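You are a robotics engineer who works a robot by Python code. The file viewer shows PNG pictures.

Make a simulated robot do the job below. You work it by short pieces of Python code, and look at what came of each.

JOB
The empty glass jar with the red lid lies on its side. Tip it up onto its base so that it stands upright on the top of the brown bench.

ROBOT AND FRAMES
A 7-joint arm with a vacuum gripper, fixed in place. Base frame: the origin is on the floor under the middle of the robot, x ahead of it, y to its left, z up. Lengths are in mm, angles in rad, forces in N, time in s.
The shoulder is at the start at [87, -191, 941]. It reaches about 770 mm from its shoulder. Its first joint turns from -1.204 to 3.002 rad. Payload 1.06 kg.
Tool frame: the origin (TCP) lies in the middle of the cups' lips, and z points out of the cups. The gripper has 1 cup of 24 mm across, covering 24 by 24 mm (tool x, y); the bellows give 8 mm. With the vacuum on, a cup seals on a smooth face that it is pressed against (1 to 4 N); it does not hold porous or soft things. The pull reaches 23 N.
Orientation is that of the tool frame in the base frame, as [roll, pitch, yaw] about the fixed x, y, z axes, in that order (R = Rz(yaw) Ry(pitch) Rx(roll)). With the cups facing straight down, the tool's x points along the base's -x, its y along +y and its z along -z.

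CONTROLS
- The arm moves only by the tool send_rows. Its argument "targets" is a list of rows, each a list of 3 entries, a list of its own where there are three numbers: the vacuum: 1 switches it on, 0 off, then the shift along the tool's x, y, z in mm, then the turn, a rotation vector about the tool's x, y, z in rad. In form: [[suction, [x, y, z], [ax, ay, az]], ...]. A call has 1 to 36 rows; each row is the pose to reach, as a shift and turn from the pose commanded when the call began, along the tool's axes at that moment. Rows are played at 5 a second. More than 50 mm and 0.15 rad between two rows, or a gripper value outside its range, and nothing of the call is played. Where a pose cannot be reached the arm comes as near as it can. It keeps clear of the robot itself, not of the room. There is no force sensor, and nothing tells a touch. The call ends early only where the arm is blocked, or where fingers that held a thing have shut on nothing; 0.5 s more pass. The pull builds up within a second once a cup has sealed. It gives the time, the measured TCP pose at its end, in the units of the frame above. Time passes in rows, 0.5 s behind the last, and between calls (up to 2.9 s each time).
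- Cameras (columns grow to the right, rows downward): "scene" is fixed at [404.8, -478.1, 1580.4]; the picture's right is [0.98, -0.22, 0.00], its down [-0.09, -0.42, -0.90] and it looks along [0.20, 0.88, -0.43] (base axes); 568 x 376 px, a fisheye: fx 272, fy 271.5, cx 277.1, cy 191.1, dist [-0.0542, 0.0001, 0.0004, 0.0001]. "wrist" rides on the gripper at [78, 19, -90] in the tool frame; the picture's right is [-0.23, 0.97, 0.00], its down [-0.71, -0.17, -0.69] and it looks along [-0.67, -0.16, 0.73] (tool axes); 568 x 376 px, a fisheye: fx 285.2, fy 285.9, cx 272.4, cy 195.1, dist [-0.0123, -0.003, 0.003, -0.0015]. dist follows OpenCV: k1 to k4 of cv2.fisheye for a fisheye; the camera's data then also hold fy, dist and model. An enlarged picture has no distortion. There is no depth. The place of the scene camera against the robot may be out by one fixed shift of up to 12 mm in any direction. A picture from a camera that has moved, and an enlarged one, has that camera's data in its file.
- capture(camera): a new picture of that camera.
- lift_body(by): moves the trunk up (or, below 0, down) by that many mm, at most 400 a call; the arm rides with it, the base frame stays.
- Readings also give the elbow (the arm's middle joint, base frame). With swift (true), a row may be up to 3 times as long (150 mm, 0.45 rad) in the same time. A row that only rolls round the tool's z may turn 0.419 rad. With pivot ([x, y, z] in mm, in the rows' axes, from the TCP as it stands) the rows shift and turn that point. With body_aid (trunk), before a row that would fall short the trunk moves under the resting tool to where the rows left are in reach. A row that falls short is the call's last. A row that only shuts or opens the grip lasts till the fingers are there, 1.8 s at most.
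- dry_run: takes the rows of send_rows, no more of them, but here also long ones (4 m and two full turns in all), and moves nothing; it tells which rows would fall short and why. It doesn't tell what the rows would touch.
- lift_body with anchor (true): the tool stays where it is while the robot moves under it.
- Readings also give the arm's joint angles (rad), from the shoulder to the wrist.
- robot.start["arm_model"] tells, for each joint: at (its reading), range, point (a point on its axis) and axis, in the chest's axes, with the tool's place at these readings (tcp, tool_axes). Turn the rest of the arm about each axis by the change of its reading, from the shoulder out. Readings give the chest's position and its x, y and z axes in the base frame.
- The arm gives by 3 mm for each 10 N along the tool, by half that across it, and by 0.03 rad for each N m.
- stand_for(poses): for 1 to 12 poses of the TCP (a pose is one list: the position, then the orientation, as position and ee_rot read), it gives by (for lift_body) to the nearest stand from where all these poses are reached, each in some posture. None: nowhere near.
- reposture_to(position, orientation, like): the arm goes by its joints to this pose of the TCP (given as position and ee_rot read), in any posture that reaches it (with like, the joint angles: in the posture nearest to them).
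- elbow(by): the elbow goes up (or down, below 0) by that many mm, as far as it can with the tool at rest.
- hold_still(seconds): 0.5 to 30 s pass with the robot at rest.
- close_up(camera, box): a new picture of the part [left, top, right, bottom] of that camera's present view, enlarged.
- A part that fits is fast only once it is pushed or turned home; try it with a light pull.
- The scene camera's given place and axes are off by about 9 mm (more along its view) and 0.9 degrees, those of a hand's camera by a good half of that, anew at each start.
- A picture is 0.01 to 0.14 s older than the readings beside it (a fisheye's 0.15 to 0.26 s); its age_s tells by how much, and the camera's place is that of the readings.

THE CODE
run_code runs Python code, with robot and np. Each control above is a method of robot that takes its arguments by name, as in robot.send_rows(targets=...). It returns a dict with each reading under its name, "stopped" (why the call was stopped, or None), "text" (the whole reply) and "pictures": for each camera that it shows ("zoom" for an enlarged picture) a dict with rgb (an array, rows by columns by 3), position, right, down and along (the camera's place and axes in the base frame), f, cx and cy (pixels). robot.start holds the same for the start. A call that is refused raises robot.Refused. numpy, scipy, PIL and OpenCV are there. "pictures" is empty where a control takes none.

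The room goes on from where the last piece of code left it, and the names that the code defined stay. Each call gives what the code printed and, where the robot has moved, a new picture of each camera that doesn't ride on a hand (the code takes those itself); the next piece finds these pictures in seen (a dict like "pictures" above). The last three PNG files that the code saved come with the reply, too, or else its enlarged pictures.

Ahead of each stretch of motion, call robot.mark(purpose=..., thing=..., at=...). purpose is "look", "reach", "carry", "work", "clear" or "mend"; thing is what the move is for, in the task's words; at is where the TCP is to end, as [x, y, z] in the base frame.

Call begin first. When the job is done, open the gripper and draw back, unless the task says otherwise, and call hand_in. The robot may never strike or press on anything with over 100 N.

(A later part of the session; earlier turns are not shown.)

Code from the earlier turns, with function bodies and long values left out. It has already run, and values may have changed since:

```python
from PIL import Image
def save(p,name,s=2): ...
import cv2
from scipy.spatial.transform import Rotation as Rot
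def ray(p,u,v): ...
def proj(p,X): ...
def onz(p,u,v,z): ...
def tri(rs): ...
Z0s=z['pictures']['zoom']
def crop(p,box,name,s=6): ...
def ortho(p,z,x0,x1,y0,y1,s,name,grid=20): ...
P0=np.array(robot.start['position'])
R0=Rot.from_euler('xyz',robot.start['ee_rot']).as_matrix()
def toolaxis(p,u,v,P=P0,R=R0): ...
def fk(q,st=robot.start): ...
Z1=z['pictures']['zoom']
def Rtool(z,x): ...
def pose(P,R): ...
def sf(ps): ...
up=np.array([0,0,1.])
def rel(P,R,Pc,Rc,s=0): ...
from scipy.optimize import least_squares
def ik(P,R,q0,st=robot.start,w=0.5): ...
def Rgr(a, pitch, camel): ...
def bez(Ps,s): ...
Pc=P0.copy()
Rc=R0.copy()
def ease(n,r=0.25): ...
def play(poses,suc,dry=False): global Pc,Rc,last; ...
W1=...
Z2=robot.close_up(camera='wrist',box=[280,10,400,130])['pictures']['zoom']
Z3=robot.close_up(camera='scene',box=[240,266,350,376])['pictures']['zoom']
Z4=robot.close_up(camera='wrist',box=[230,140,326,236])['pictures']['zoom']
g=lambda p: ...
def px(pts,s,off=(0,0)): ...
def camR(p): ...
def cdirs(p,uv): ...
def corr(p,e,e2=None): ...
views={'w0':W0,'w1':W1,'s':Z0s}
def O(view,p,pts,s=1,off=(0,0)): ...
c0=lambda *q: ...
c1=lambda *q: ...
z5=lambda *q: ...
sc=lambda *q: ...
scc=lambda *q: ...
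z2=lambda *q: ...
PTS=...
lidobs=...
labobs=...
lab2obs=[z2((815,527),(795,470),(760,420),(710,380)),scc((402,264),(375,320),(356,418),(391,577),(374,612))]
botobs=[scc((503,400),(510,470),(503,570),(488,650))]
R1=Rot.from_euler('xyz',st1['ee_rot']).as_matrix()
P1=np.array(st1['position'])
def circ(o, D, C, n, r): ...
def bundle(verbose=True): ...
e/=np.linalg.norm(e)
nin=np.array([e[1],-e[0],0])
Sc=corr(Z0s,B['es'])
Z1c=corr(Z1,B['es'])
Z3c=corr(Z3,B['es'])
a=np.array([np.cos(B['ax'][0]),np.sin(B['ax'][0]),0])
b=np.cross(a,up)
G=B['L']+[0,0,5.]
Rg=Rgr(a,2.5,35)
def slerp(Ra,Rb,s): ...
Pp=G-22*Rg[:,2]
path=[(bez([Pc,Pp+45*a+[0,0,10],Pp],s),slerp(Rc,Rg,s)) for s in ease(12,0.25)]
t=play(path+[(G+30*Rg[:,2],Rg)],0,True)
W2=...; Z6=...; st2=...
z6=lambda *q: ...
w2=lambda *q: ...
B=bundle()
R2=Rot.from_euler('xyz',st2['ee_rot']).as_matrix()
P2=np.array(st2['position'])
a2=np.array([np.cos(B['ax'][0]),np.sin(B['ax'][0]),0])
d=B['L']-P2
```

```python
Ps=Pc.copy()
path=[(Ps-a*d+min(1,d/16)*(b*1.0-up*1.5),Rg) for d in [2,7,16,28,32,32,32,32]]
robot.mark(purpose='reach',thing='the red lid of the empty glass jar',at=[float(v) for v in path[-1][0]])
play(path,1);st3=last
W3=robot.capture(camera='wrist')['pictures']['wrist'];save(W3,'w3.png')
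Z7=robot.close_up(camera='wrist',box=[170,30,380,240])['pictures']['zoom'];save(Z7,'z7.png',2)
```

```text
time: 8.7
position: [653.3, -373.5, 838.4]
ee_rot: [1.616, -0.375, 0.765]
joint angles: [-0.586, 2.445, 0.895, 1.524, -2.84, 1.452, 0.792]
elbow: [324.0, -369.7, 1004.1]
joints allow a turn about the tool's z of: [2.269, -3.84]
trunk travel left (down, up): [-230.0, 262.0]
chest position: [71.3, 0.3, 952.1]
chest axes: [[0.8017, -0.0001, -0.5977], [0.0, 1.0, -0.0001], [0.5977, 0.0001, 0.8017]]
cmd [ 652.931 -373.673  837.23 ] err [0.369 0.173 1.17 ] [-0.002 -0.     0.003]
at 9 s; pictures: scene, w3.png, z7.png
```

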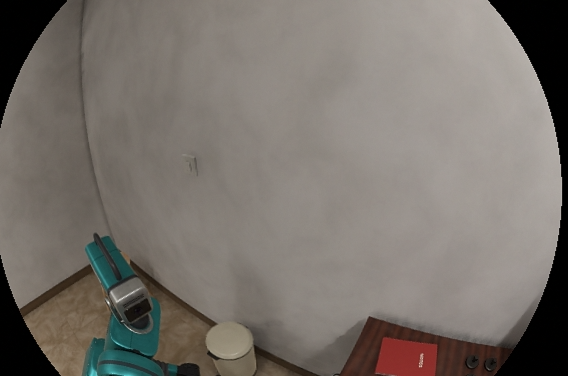

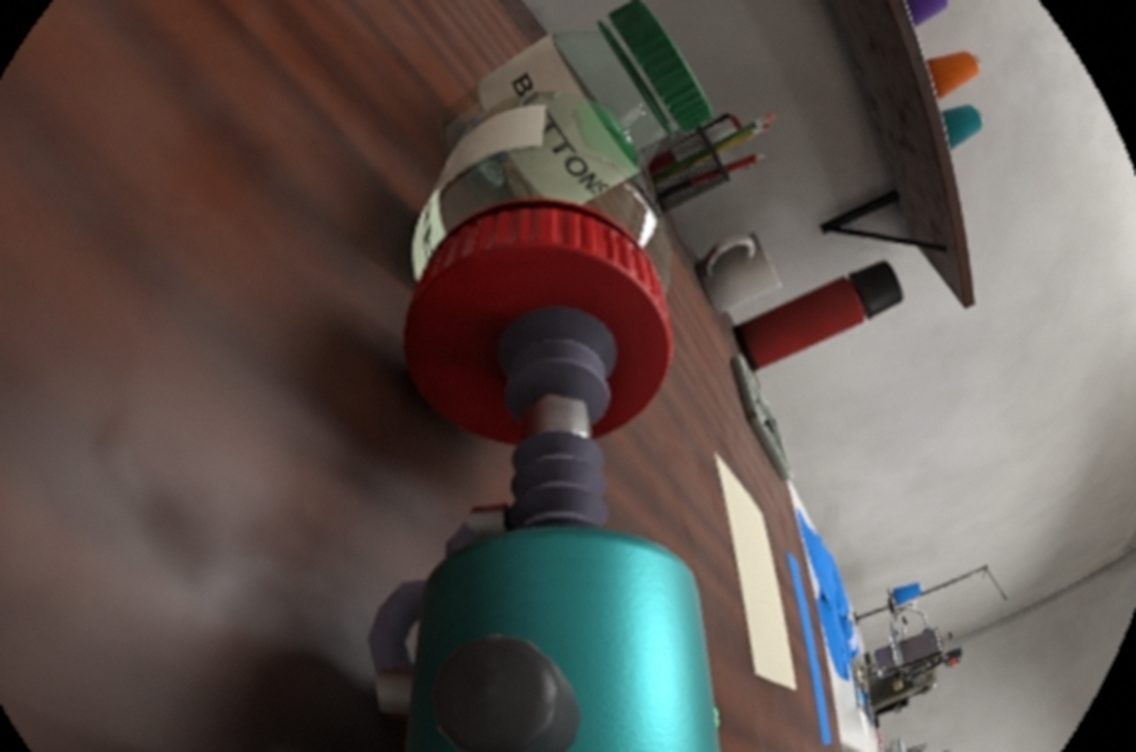

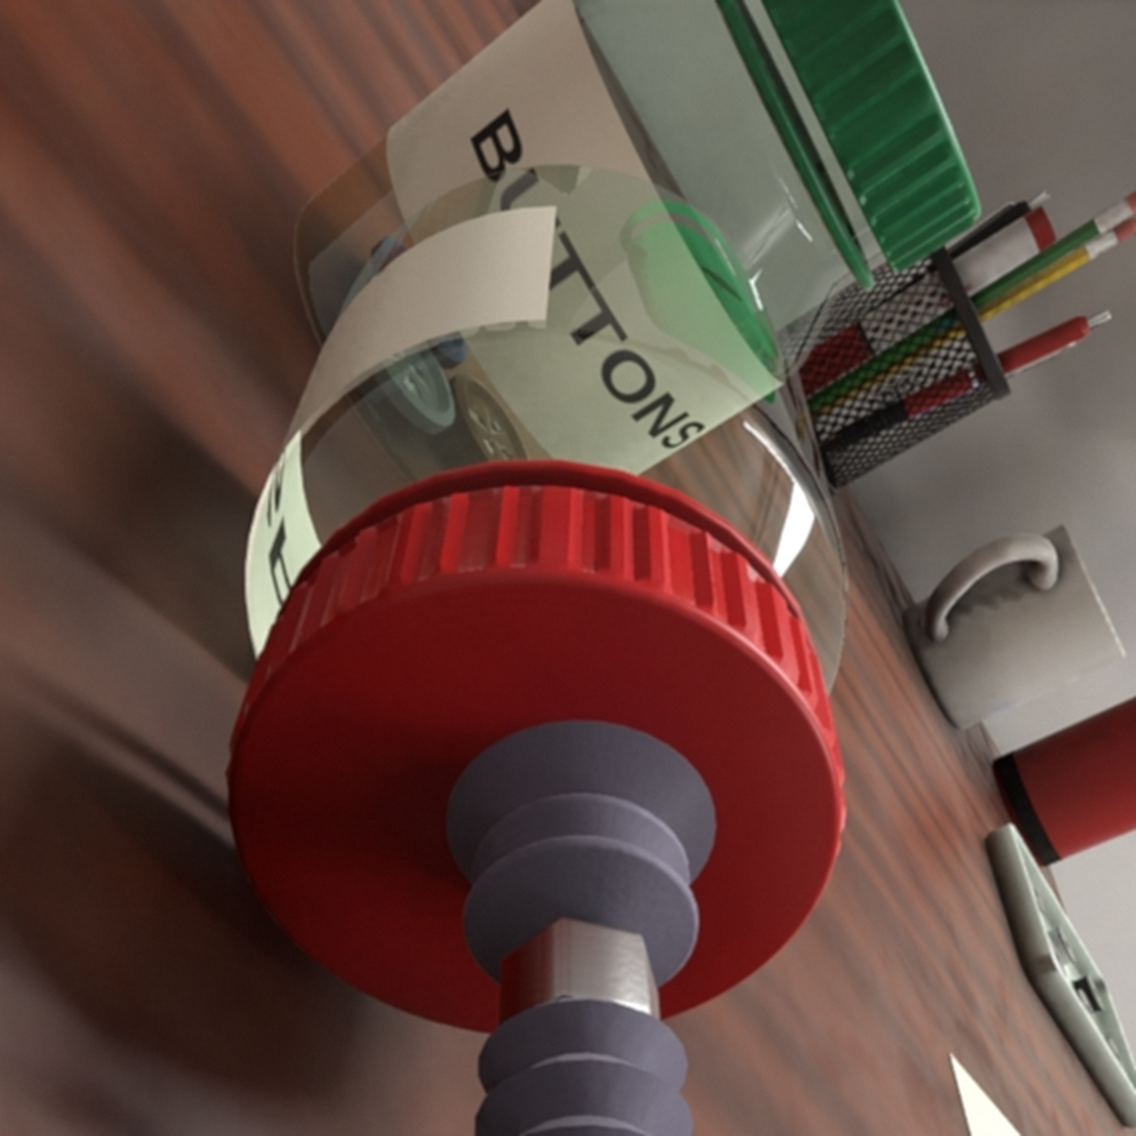

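```python
Z8=robot.close_up(camera='wrist',box=[230,140,326,236])['pictures']['zoom']
Image.fromarray(np.hstack([Z4['rgb'],Z8['rgb']])).save('cmp.png')
Z9=robot.close_up(camera='wrist',box=[320,296,400,376])['pictures']['zoom'];save(Z9,'z9.png',1)
print([k for k in st3])
def jarfit(p,lid,lab,lab2,s=2,x0=None,ew=None):
    q=corr(p,B['ew']);o=q['position'];M=camR(q);rl,rb,d1,d2,ln=B['jar']
    Ds=[cdirs(p,px(v,s))@M.T if len(v) else None for v in (lid,lab,lab2)]
    def f(x):
        n=-Rc@np.array([x[3],x[4],1.]);n/=np.linalg.norm(n)
        return np.concatenate([circ(o,D,x[:3]-d*n,n,r) for D,d,r in zip(Ds,(0,d1,d2),(rl,rb,rb)) if D is not None])/0.0015
    r=least_squares(f,np.r_[Pc,0,0],x_scale=[1,1,1,.01,.01]);x=r.x;n=-Rc@np.array([x[3],x[4],1.]);n/=np.linalg.norm(n)
    print('lid',x[:3],'axis',n,'in tool',Rc.T@(x[:3]-np.array(last['position'])),np.degrees(x[3:]),'rms',np.sqrt((r.fun**2).mean()));return x[:3],n
L3,n3=jarfit(Z7,[(229,810),(245,885),(300,962),(390,1013),(490,1033),(680,1010),(770,952),(825,880),(839,800),(815,715),(740,635),(640,590),(530,574),(420,588),(320,640),(252,715)],[(545,320),(480,323),(420,344),(360,380),(301,432),(265,500),(246,580),(255,660)],[(556,207),(500,210),(450,226),(410,252)])
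```

```text
['stopped', 'text', 'time', 'position', 'ee_rot', 'joint angles', 'elbow', "joints allow a turn about the tool's z of", 'trunk travel left (down, up)', 'chest position', 'chest axes', 'pictures']
lid [ 654.287 -372.696  834.419] axis [-0.71   0.704  0.019] in tool [-0.263 -4.161  0.299] [0.868 1.206] rms 1.664660340736347
at 9 s; pictures: cmp.png, z9.png
```

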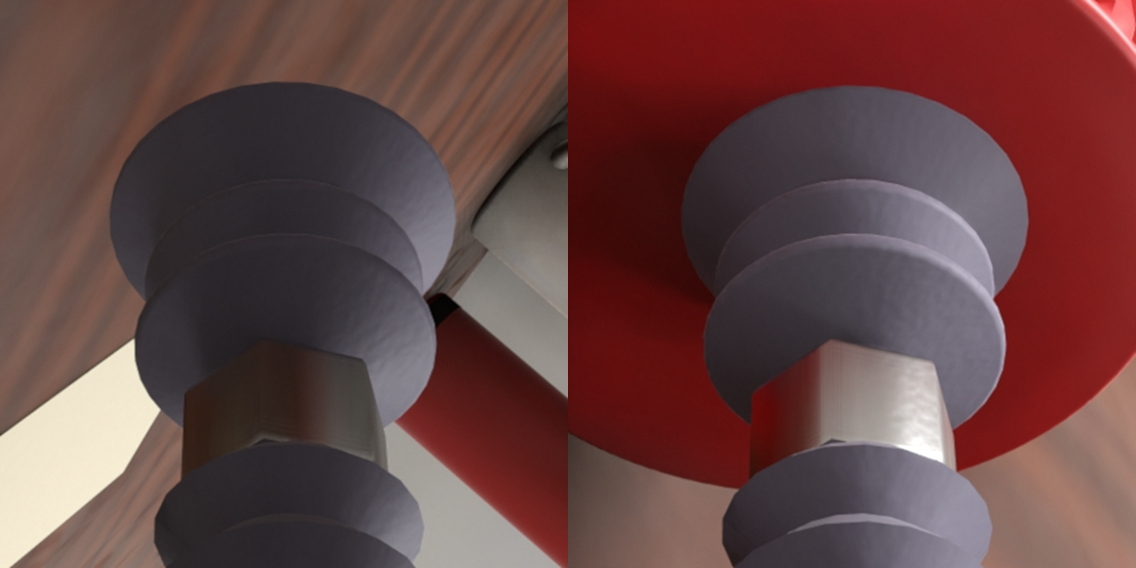

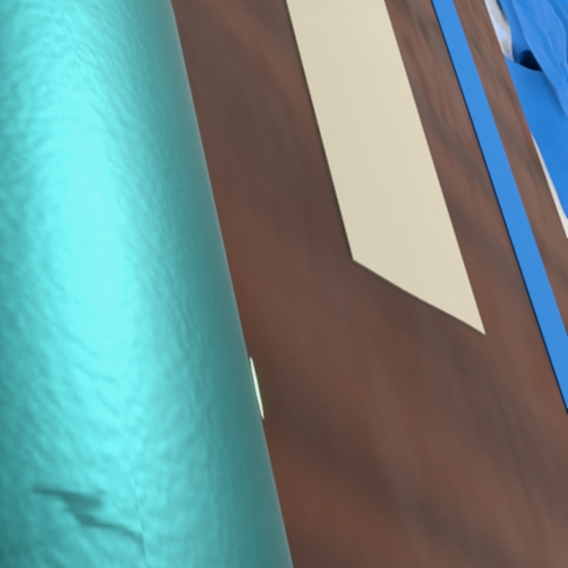

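```python
Pg=Pc.copy();Rg0=Rc.copy();LEN=95.5;RAD=33.5;OFF=4.3;CR=4.
def rise(th): return (LEN-CR)*np.sin(th)+(RAD+OFF-CR)*(np.cos(th)-1)
def Rt(th): return Rot.from_rotvec(b*th).as_matrix()@Rg0
th1=np.radians(18);thF=np.radians(88)
path1=[(Pg+a*12*s+up*(rise(th1*s)+2*s),Rt(th1*s)) for s in ease(7,0.3)]
F=np.array([577,-406,Pg[2]+rise(np.pi/2)])
print(F,Rt(thF)[:,2])
def ss(x): x=np.clip(x,0,1);return x*x*(3-2*x)
def mk2(P1_):
    out=[]
    for s in ease(18,0.25):
        th=th1+(thF-th1)*s;d=F-P1_
        P=P1_+a*(d@a)*s+b*(d@b)*ss((s-0.1)/0.9);P[2]=Pg[2]+rise(th)+2+12*ss(s/0.4)-5*ss((s-0.7)/0.3)
        out.append((P,Rt(th)))
    return out
path2=mk2(path1[-1][0])
t=play(path1+path2+[(F-3*up,Rt(thF)),(F+25*up,Rt(thF)),(F+90*up+[-70,30,0],Rt(thF))],1,True);print(t)
if 'every row' in t:
    robot.mark(purpose='carry',thing='the empty glass jar with the red lid',at=[float(v) for v in F])
    play(path1,1);st4=last
    W4=robot.capture(camera='wrist')['pictures']['wrist'];save(W4,'w4.png')
    Z10=robot.close_up(camera='wrist',box=[170,30,380,240])['pictures']['zoom'];save(Z10,'z10.png',2)
```

```text
[ 577.   -406.    894.93] [-0.006  0.006 -1.   ]
every row is in reach
time: 10.5
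position: [645.1, -364.3, 866.6]
ee_rot: [1.954, -0.35, 0.643]
joint angles: [-0.471, 2.365, 1.009, 1.499, -2.471, 1.332, 0.494]
elbow: [302.0, -383.7, 1027.8]
joints allow a turn about the tool's z of: [2.793, -3.665]
trunk travel left (down, up): [-230.0, 262.0]
chest position: [71.4, 0.2, 952.4]
chest axes: [[0.8018, 0.0, -0.5976], [0.0, 1.0, 0.0], [0.5976, 0.0, 0.8018]]
cmd [ 644.469 -365.165  865.851] err [0.631 0.865 0.749] [ 0.    -0.002  0.004]
at 11 s; pictures: scene, w4.png, z10.png
```

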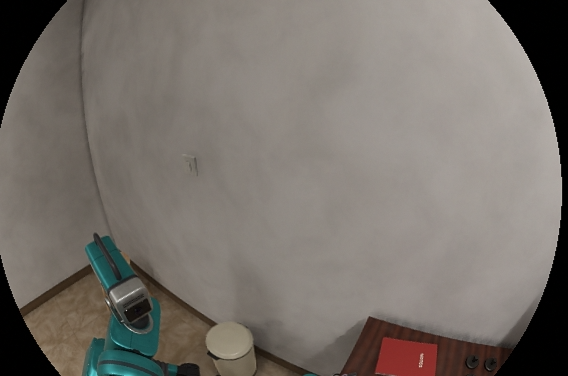

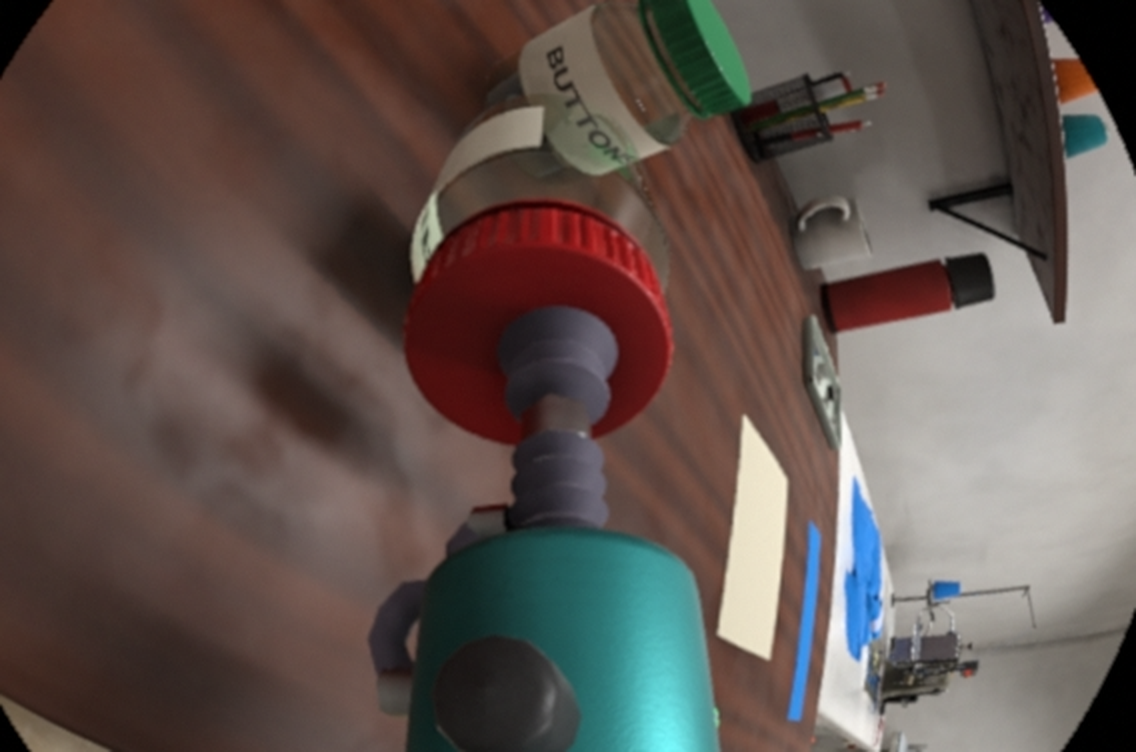

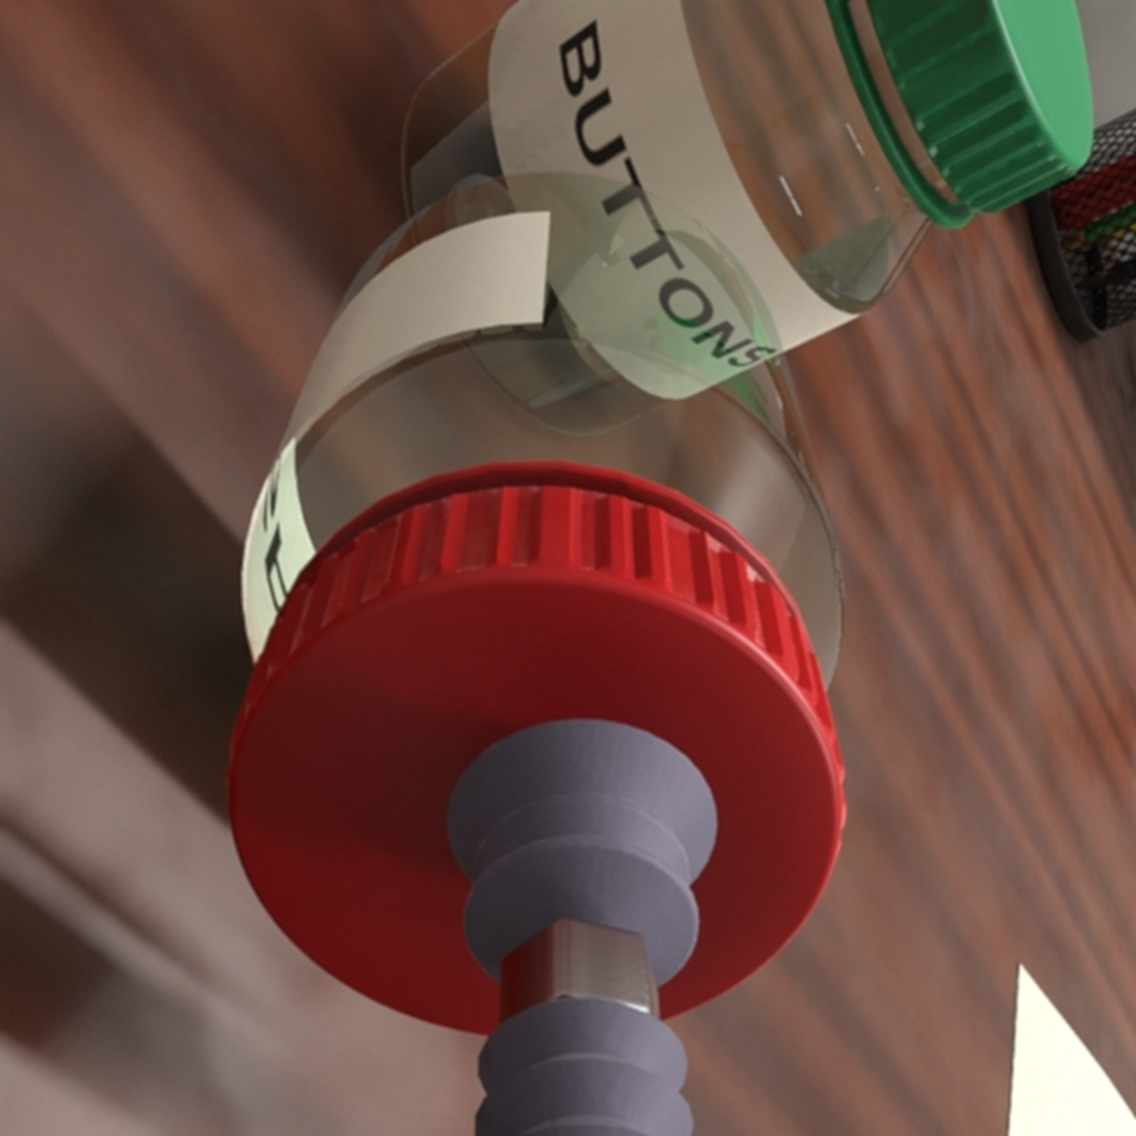

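```python
thF=np.radians(88.5);path2=mk2(Pc.copy())
down=[(F+up*h,Rt(thF)) for h in [5,2,-0.5,-2,-2.5]]
robot.mark(purpose='carry',thing='the empty glass jar with the red lid',at=[float(v) for v in down[-1][0]])
play(path2+down,1);st5=last
W5=robot.capture(camera='wrist')['pictures']['wrist'];save(W5,'w5.png')
Z11=robot.close_up(camera='wrist',box=[170,30,380,240])['pictures']['zoom'];save(Z11,'z11.png',2)
Z12=robot.close_up(camera='wrist',box=[230,140,326,236])['pictures']['zoom']
Image.fromarray(np.hstack([Z4['rgb'],Z12['rgb']])).save('cmp.png')
```

```text
time: 15.3
position: [578.3, -407.0, 896.5]
ee_rot: [-3.132, 0.006, 0.413]
joint angles: [-0.543, 2.361, 1.236, 0.602, -1.361, 1.775, -0.616]
elbow: [309.1, -386.7, 1020.6]
joints allow a turn about the tool's z of: [3.491, -2.269]
trunk travel left (down, up): [-230.0, 262.0]
chest position: [71.0, 0.3, 952.3]
chest axes: [[0.802, 0.0, -0.5973], [0.0, 1.0, -0.0001], [0.5973, 0.0001, 0.802]]
cmd [ 577.   -406.    892.43] err [ 1.3  -1.    4.07] [-0.007  0.    -0.002]
at 15 s; pictures: scene, w5.png, z11.png, cmp.png
```

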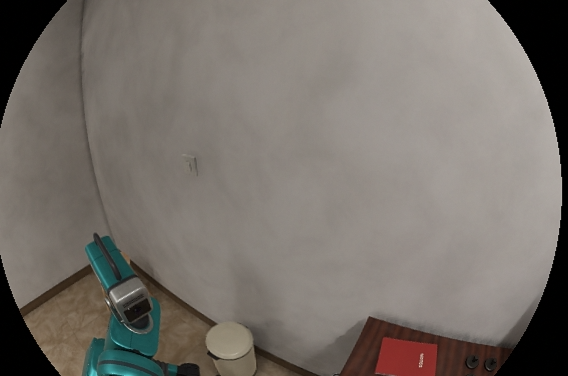

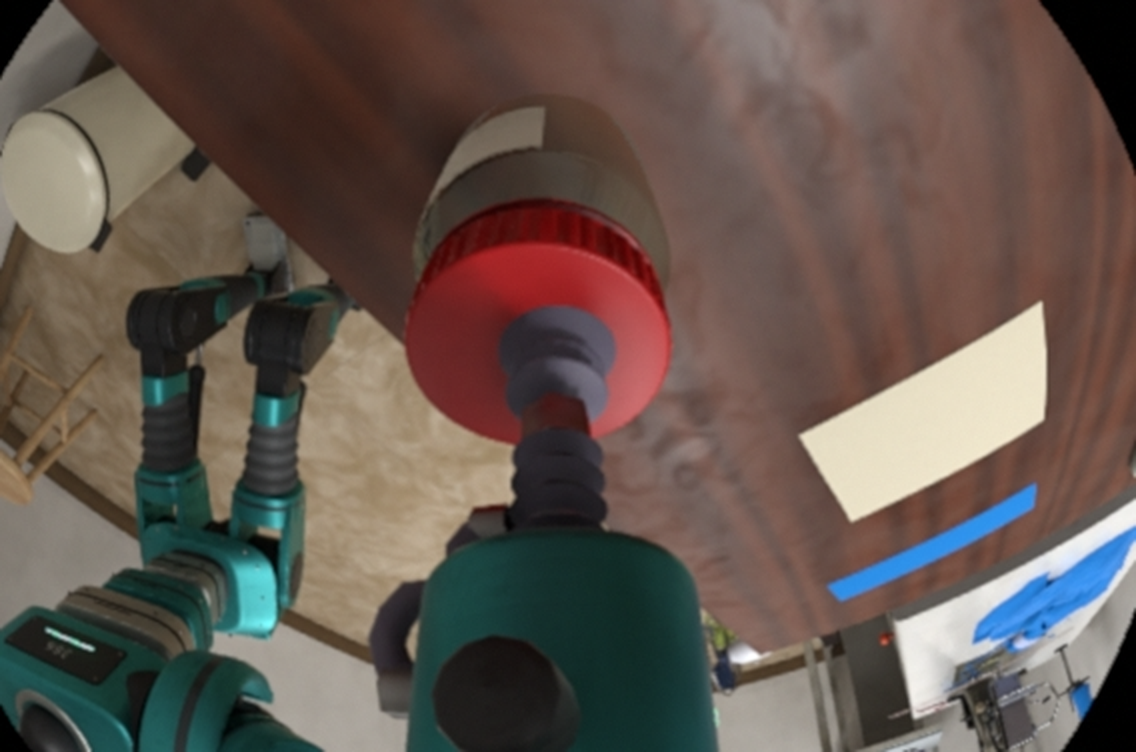

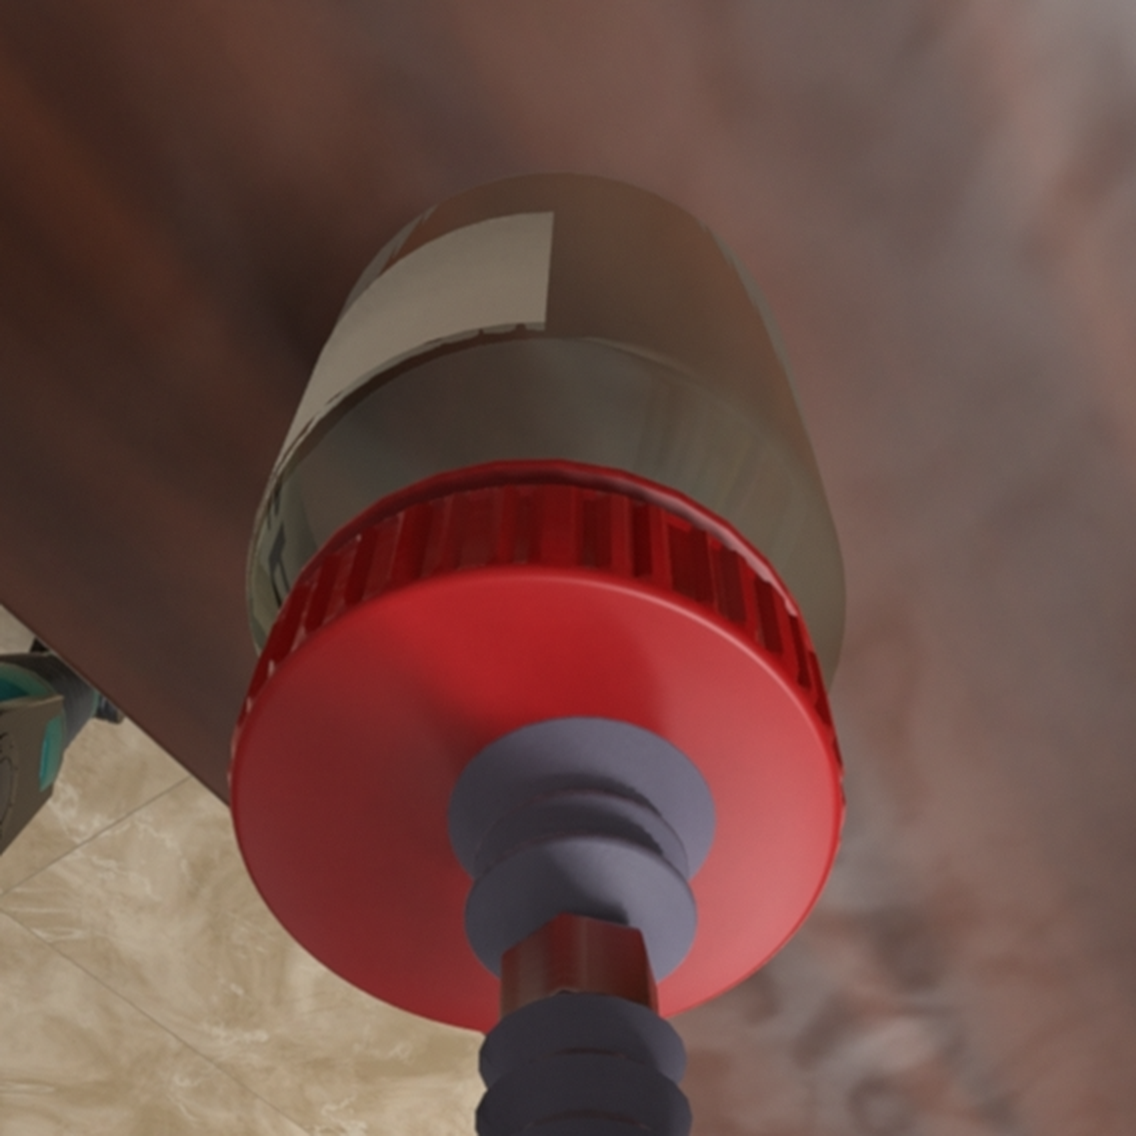

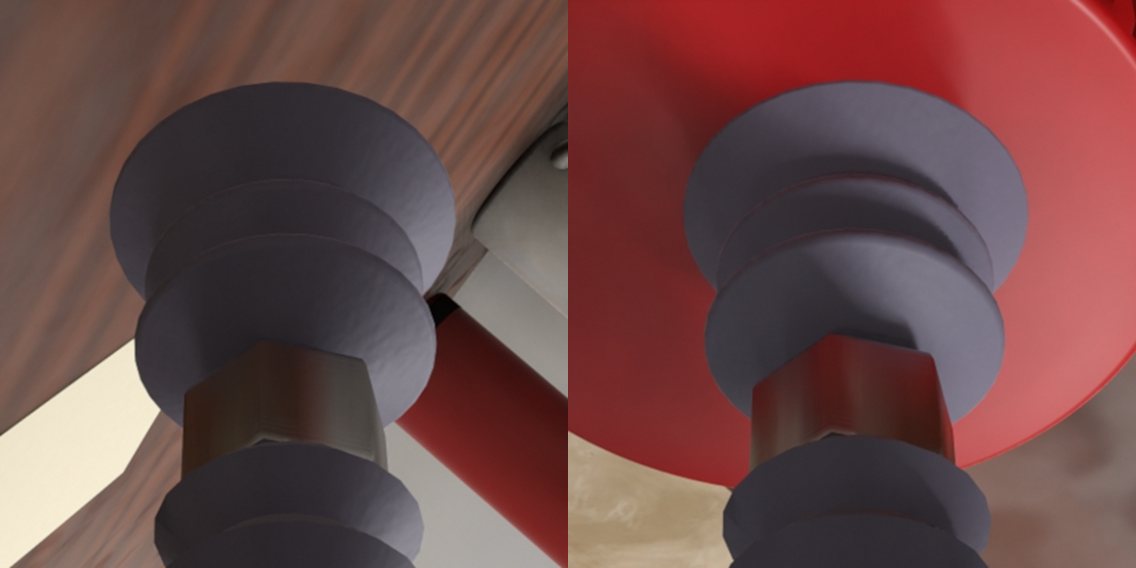

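```python
for nm,W_,st in [('w3',W3,st3),('w4',W4,st4),('w5',W5,st5)]:
    R_=Rot.from_euler('xyz',st['ee_rot']).as_matrix();print(nm,W_['position']-R_@[78,19,-90],st['position'])
views['w5']=W5;w5=lambda *q:O('w5',W5,q,2)
for k,uv in dict(p1=(798,435),p2=(851,522),p3=(1045,420),p4=(1042,299),t1=(827,585),t2=(841,602),t3=(1037,483)).items(): PTS[k][1].append(w5(uv))
B=bundle(False);print(B['zt'],B['jar'],B['ew'])
L5,n5=jarfit(Z11,[(231,810),(247,885),(302,960),(390,1010),(485,1031),(680,1008),(770,950),(825,878),(839,800),(815,713),(740,632),(640,585),(530,569),(420,585),(320,638),(253,715)],[(545,322),(480,325),(420,345),(360,381)],[(554,212),(500,215),(450,231),(410,256)])
print('base height over bench',L5[2]-B['jar'][4]-B['zt'][0],'tilt',np.degrees(np.arccos(n5[2])),'from edge',(L5-B['cR'])@nin)
```

```text
w3 [ 655.502 -373.957  839.085] [653.3, -373.5, 838.4]
w4 [ 646.522 -365.009  867.49 ] [645.1, -364.3, 866.6]
w5 [ 577.794 -407.429  895.756] [578.3, -407.0, 896.5]
[800.218] [28.395 33.866 36.301 72.128 96.634] [-2.435  5.099  0.959 -0.006  0.003 -0.004]
lid [ 574.361 -404.096  896.798] axis [ 0.002 -0.011  1.   ] in tool [-2.454 -4.24  -0.213] [0.499 0.291] rms 1.3807757658227051
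base height over bench -0.05477210802655463 tilt 0.6546957880000644 from edge 95.15334232451015
at 15 s; pictures: none, as the robot has not moved
```

```python
Pr=Pc.copy();Pe=Pr+80*a+20*b+105*up
path=[(Pr+up*h,Rc) for h in [0.5,1.5,2.5,3]]+[(bez([Pr+3*up,Pr+45*up,Pr+75*up+10*a,Pe],s),Rc) for s in ease(9,0.4)]
t=play(path,0,True);print(t)
if 'every row' in t:
    robot.mark(purpose='clear',thing='the empty glass jar with the red lid',at=[float(v) for v in Pe])
    play(path,0);st6=last
    W6=robot.capture(camera='wrist')['pictures']['wrist'];save(W6,'w6.png')
    q=corr(W6,B['ew']);u,v=proj(q,L5-40*up)[0];print(u,v,proj(q,L5)*2,proj(q,[757.7,-476,896])*2)
    u=int(np.clip(u,70,498));v=int(np.clip(v,70,306))
    Z13=robot.close_up(camera='wrist',box=[u-70,v-70,u+70,v+70])['pictures']['zoom']
    q=corr(Z13,B['ew']);im=cv2.resize(Z13['rgb'],None,fx=2,fy=2,interpolation=cv2.INTER_CUBIC);tt=np.linspace(0,2*np.pi,36)
    for d,r in [(0,28.4),(96.6,31)]:
        for uu,vv in proj(q,L5-d*up+r*np.stack([np.cos(tt),np.sin(tt),0*tt],1))*2: cv2.circle(im,(int(uu),int(vv)),2,(0,255,255),-1)
    Image.fromarray(im).save('z13.png')
```

```text
every row is in reach
time: 18.8
position: [534.6, -336.0, 999.0]
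ee_rot: [-3.132, 0.006, 0.411]
joint angles: [-0.269, 2.377, 1.162, 0.852, -1.253, 1.936, -0.363]
elbow: [281.9, -382.0, 1077.5]
joints allow a turn about the tool's z of: [3.316, -2.618]
trunk travel left (down, up): [-230.0, 262.0]
chest position: [71.5, 0.2, 952.0]
chest axes: [[0.8016, 0.0, -0.5979], [0.0, 1.0, 0.0], [0.5979, 0.0, 0.8016]]
cmd [ 534.767 -335.174  997.43 ] err [-0.167 -0.826  1.57 ] [-0.007  0.    -0.   ]
367.83982686520153 42.85984174783863 [[766.747 112.792]] [[1029.853 -191.594]]
at 19 s; pictures: scene, w6.png, z13.png
```

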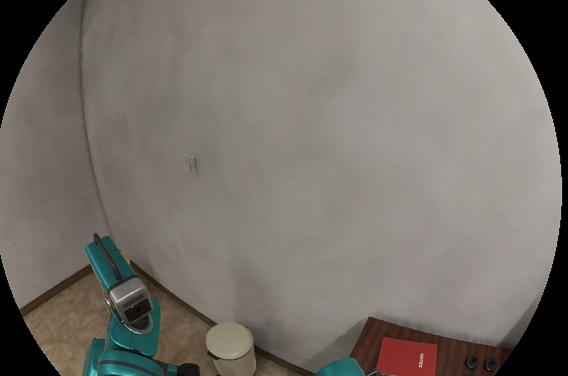

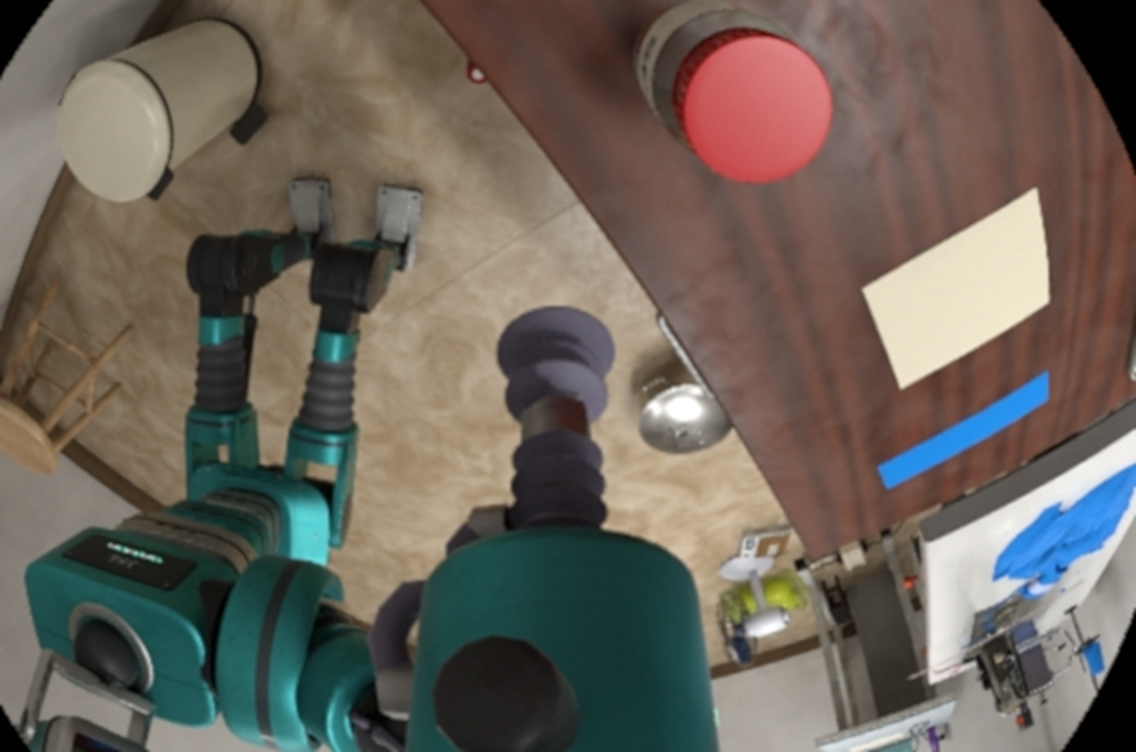

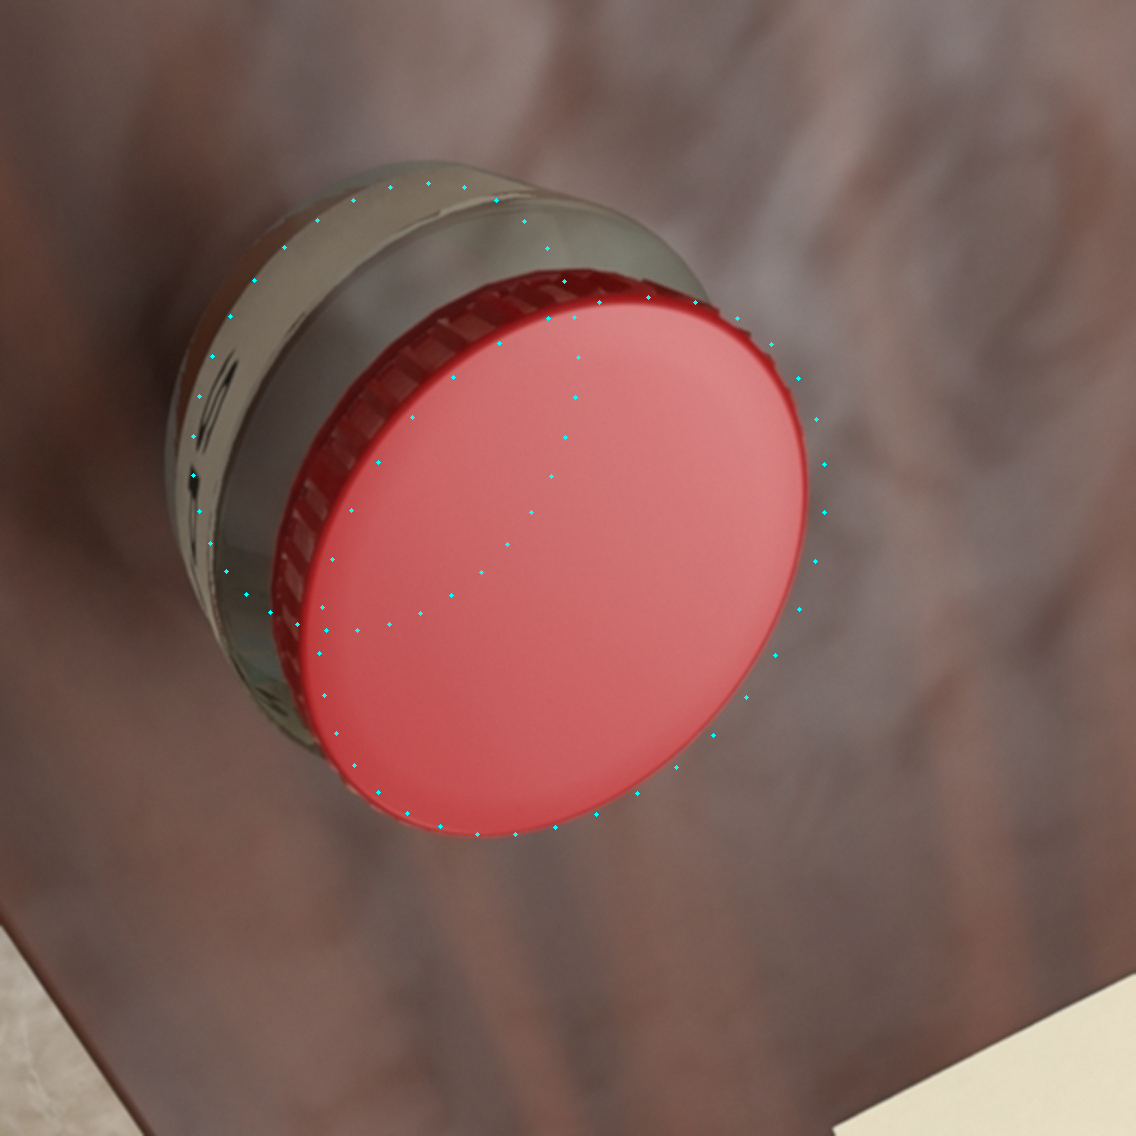

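```python
Ze=robot.close_up(camera='scene',box=[330,260,510,376])['pictures']['zoom']
Image.fromarray(np.hstack([Z0s['rgb'],Ze['rgb']])).save('end.png')
for p in (Z0s,Ze):
    r=p['rgb'].astype(int);m=(r[...,1]>r[...,0]+50);print(np.argwhere(m).mean(0),m.sum())
```

```text
[414.696 218.651] 3360
[289.027  91.274] 11620
at 19 s; pictures: end.png
```

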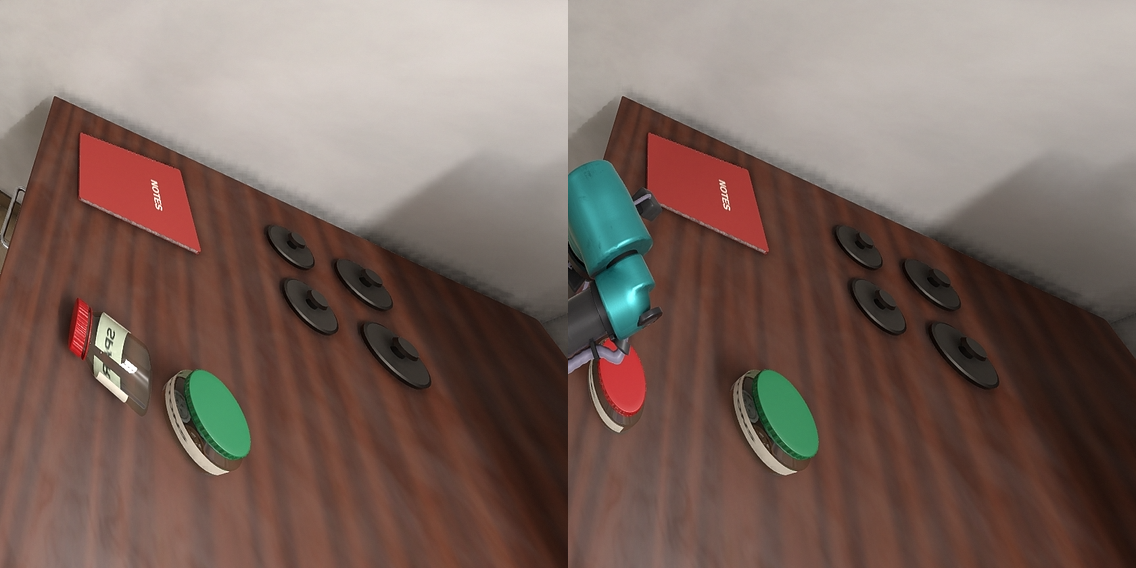

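Request:
hand_in()

```text
Handed in.
```

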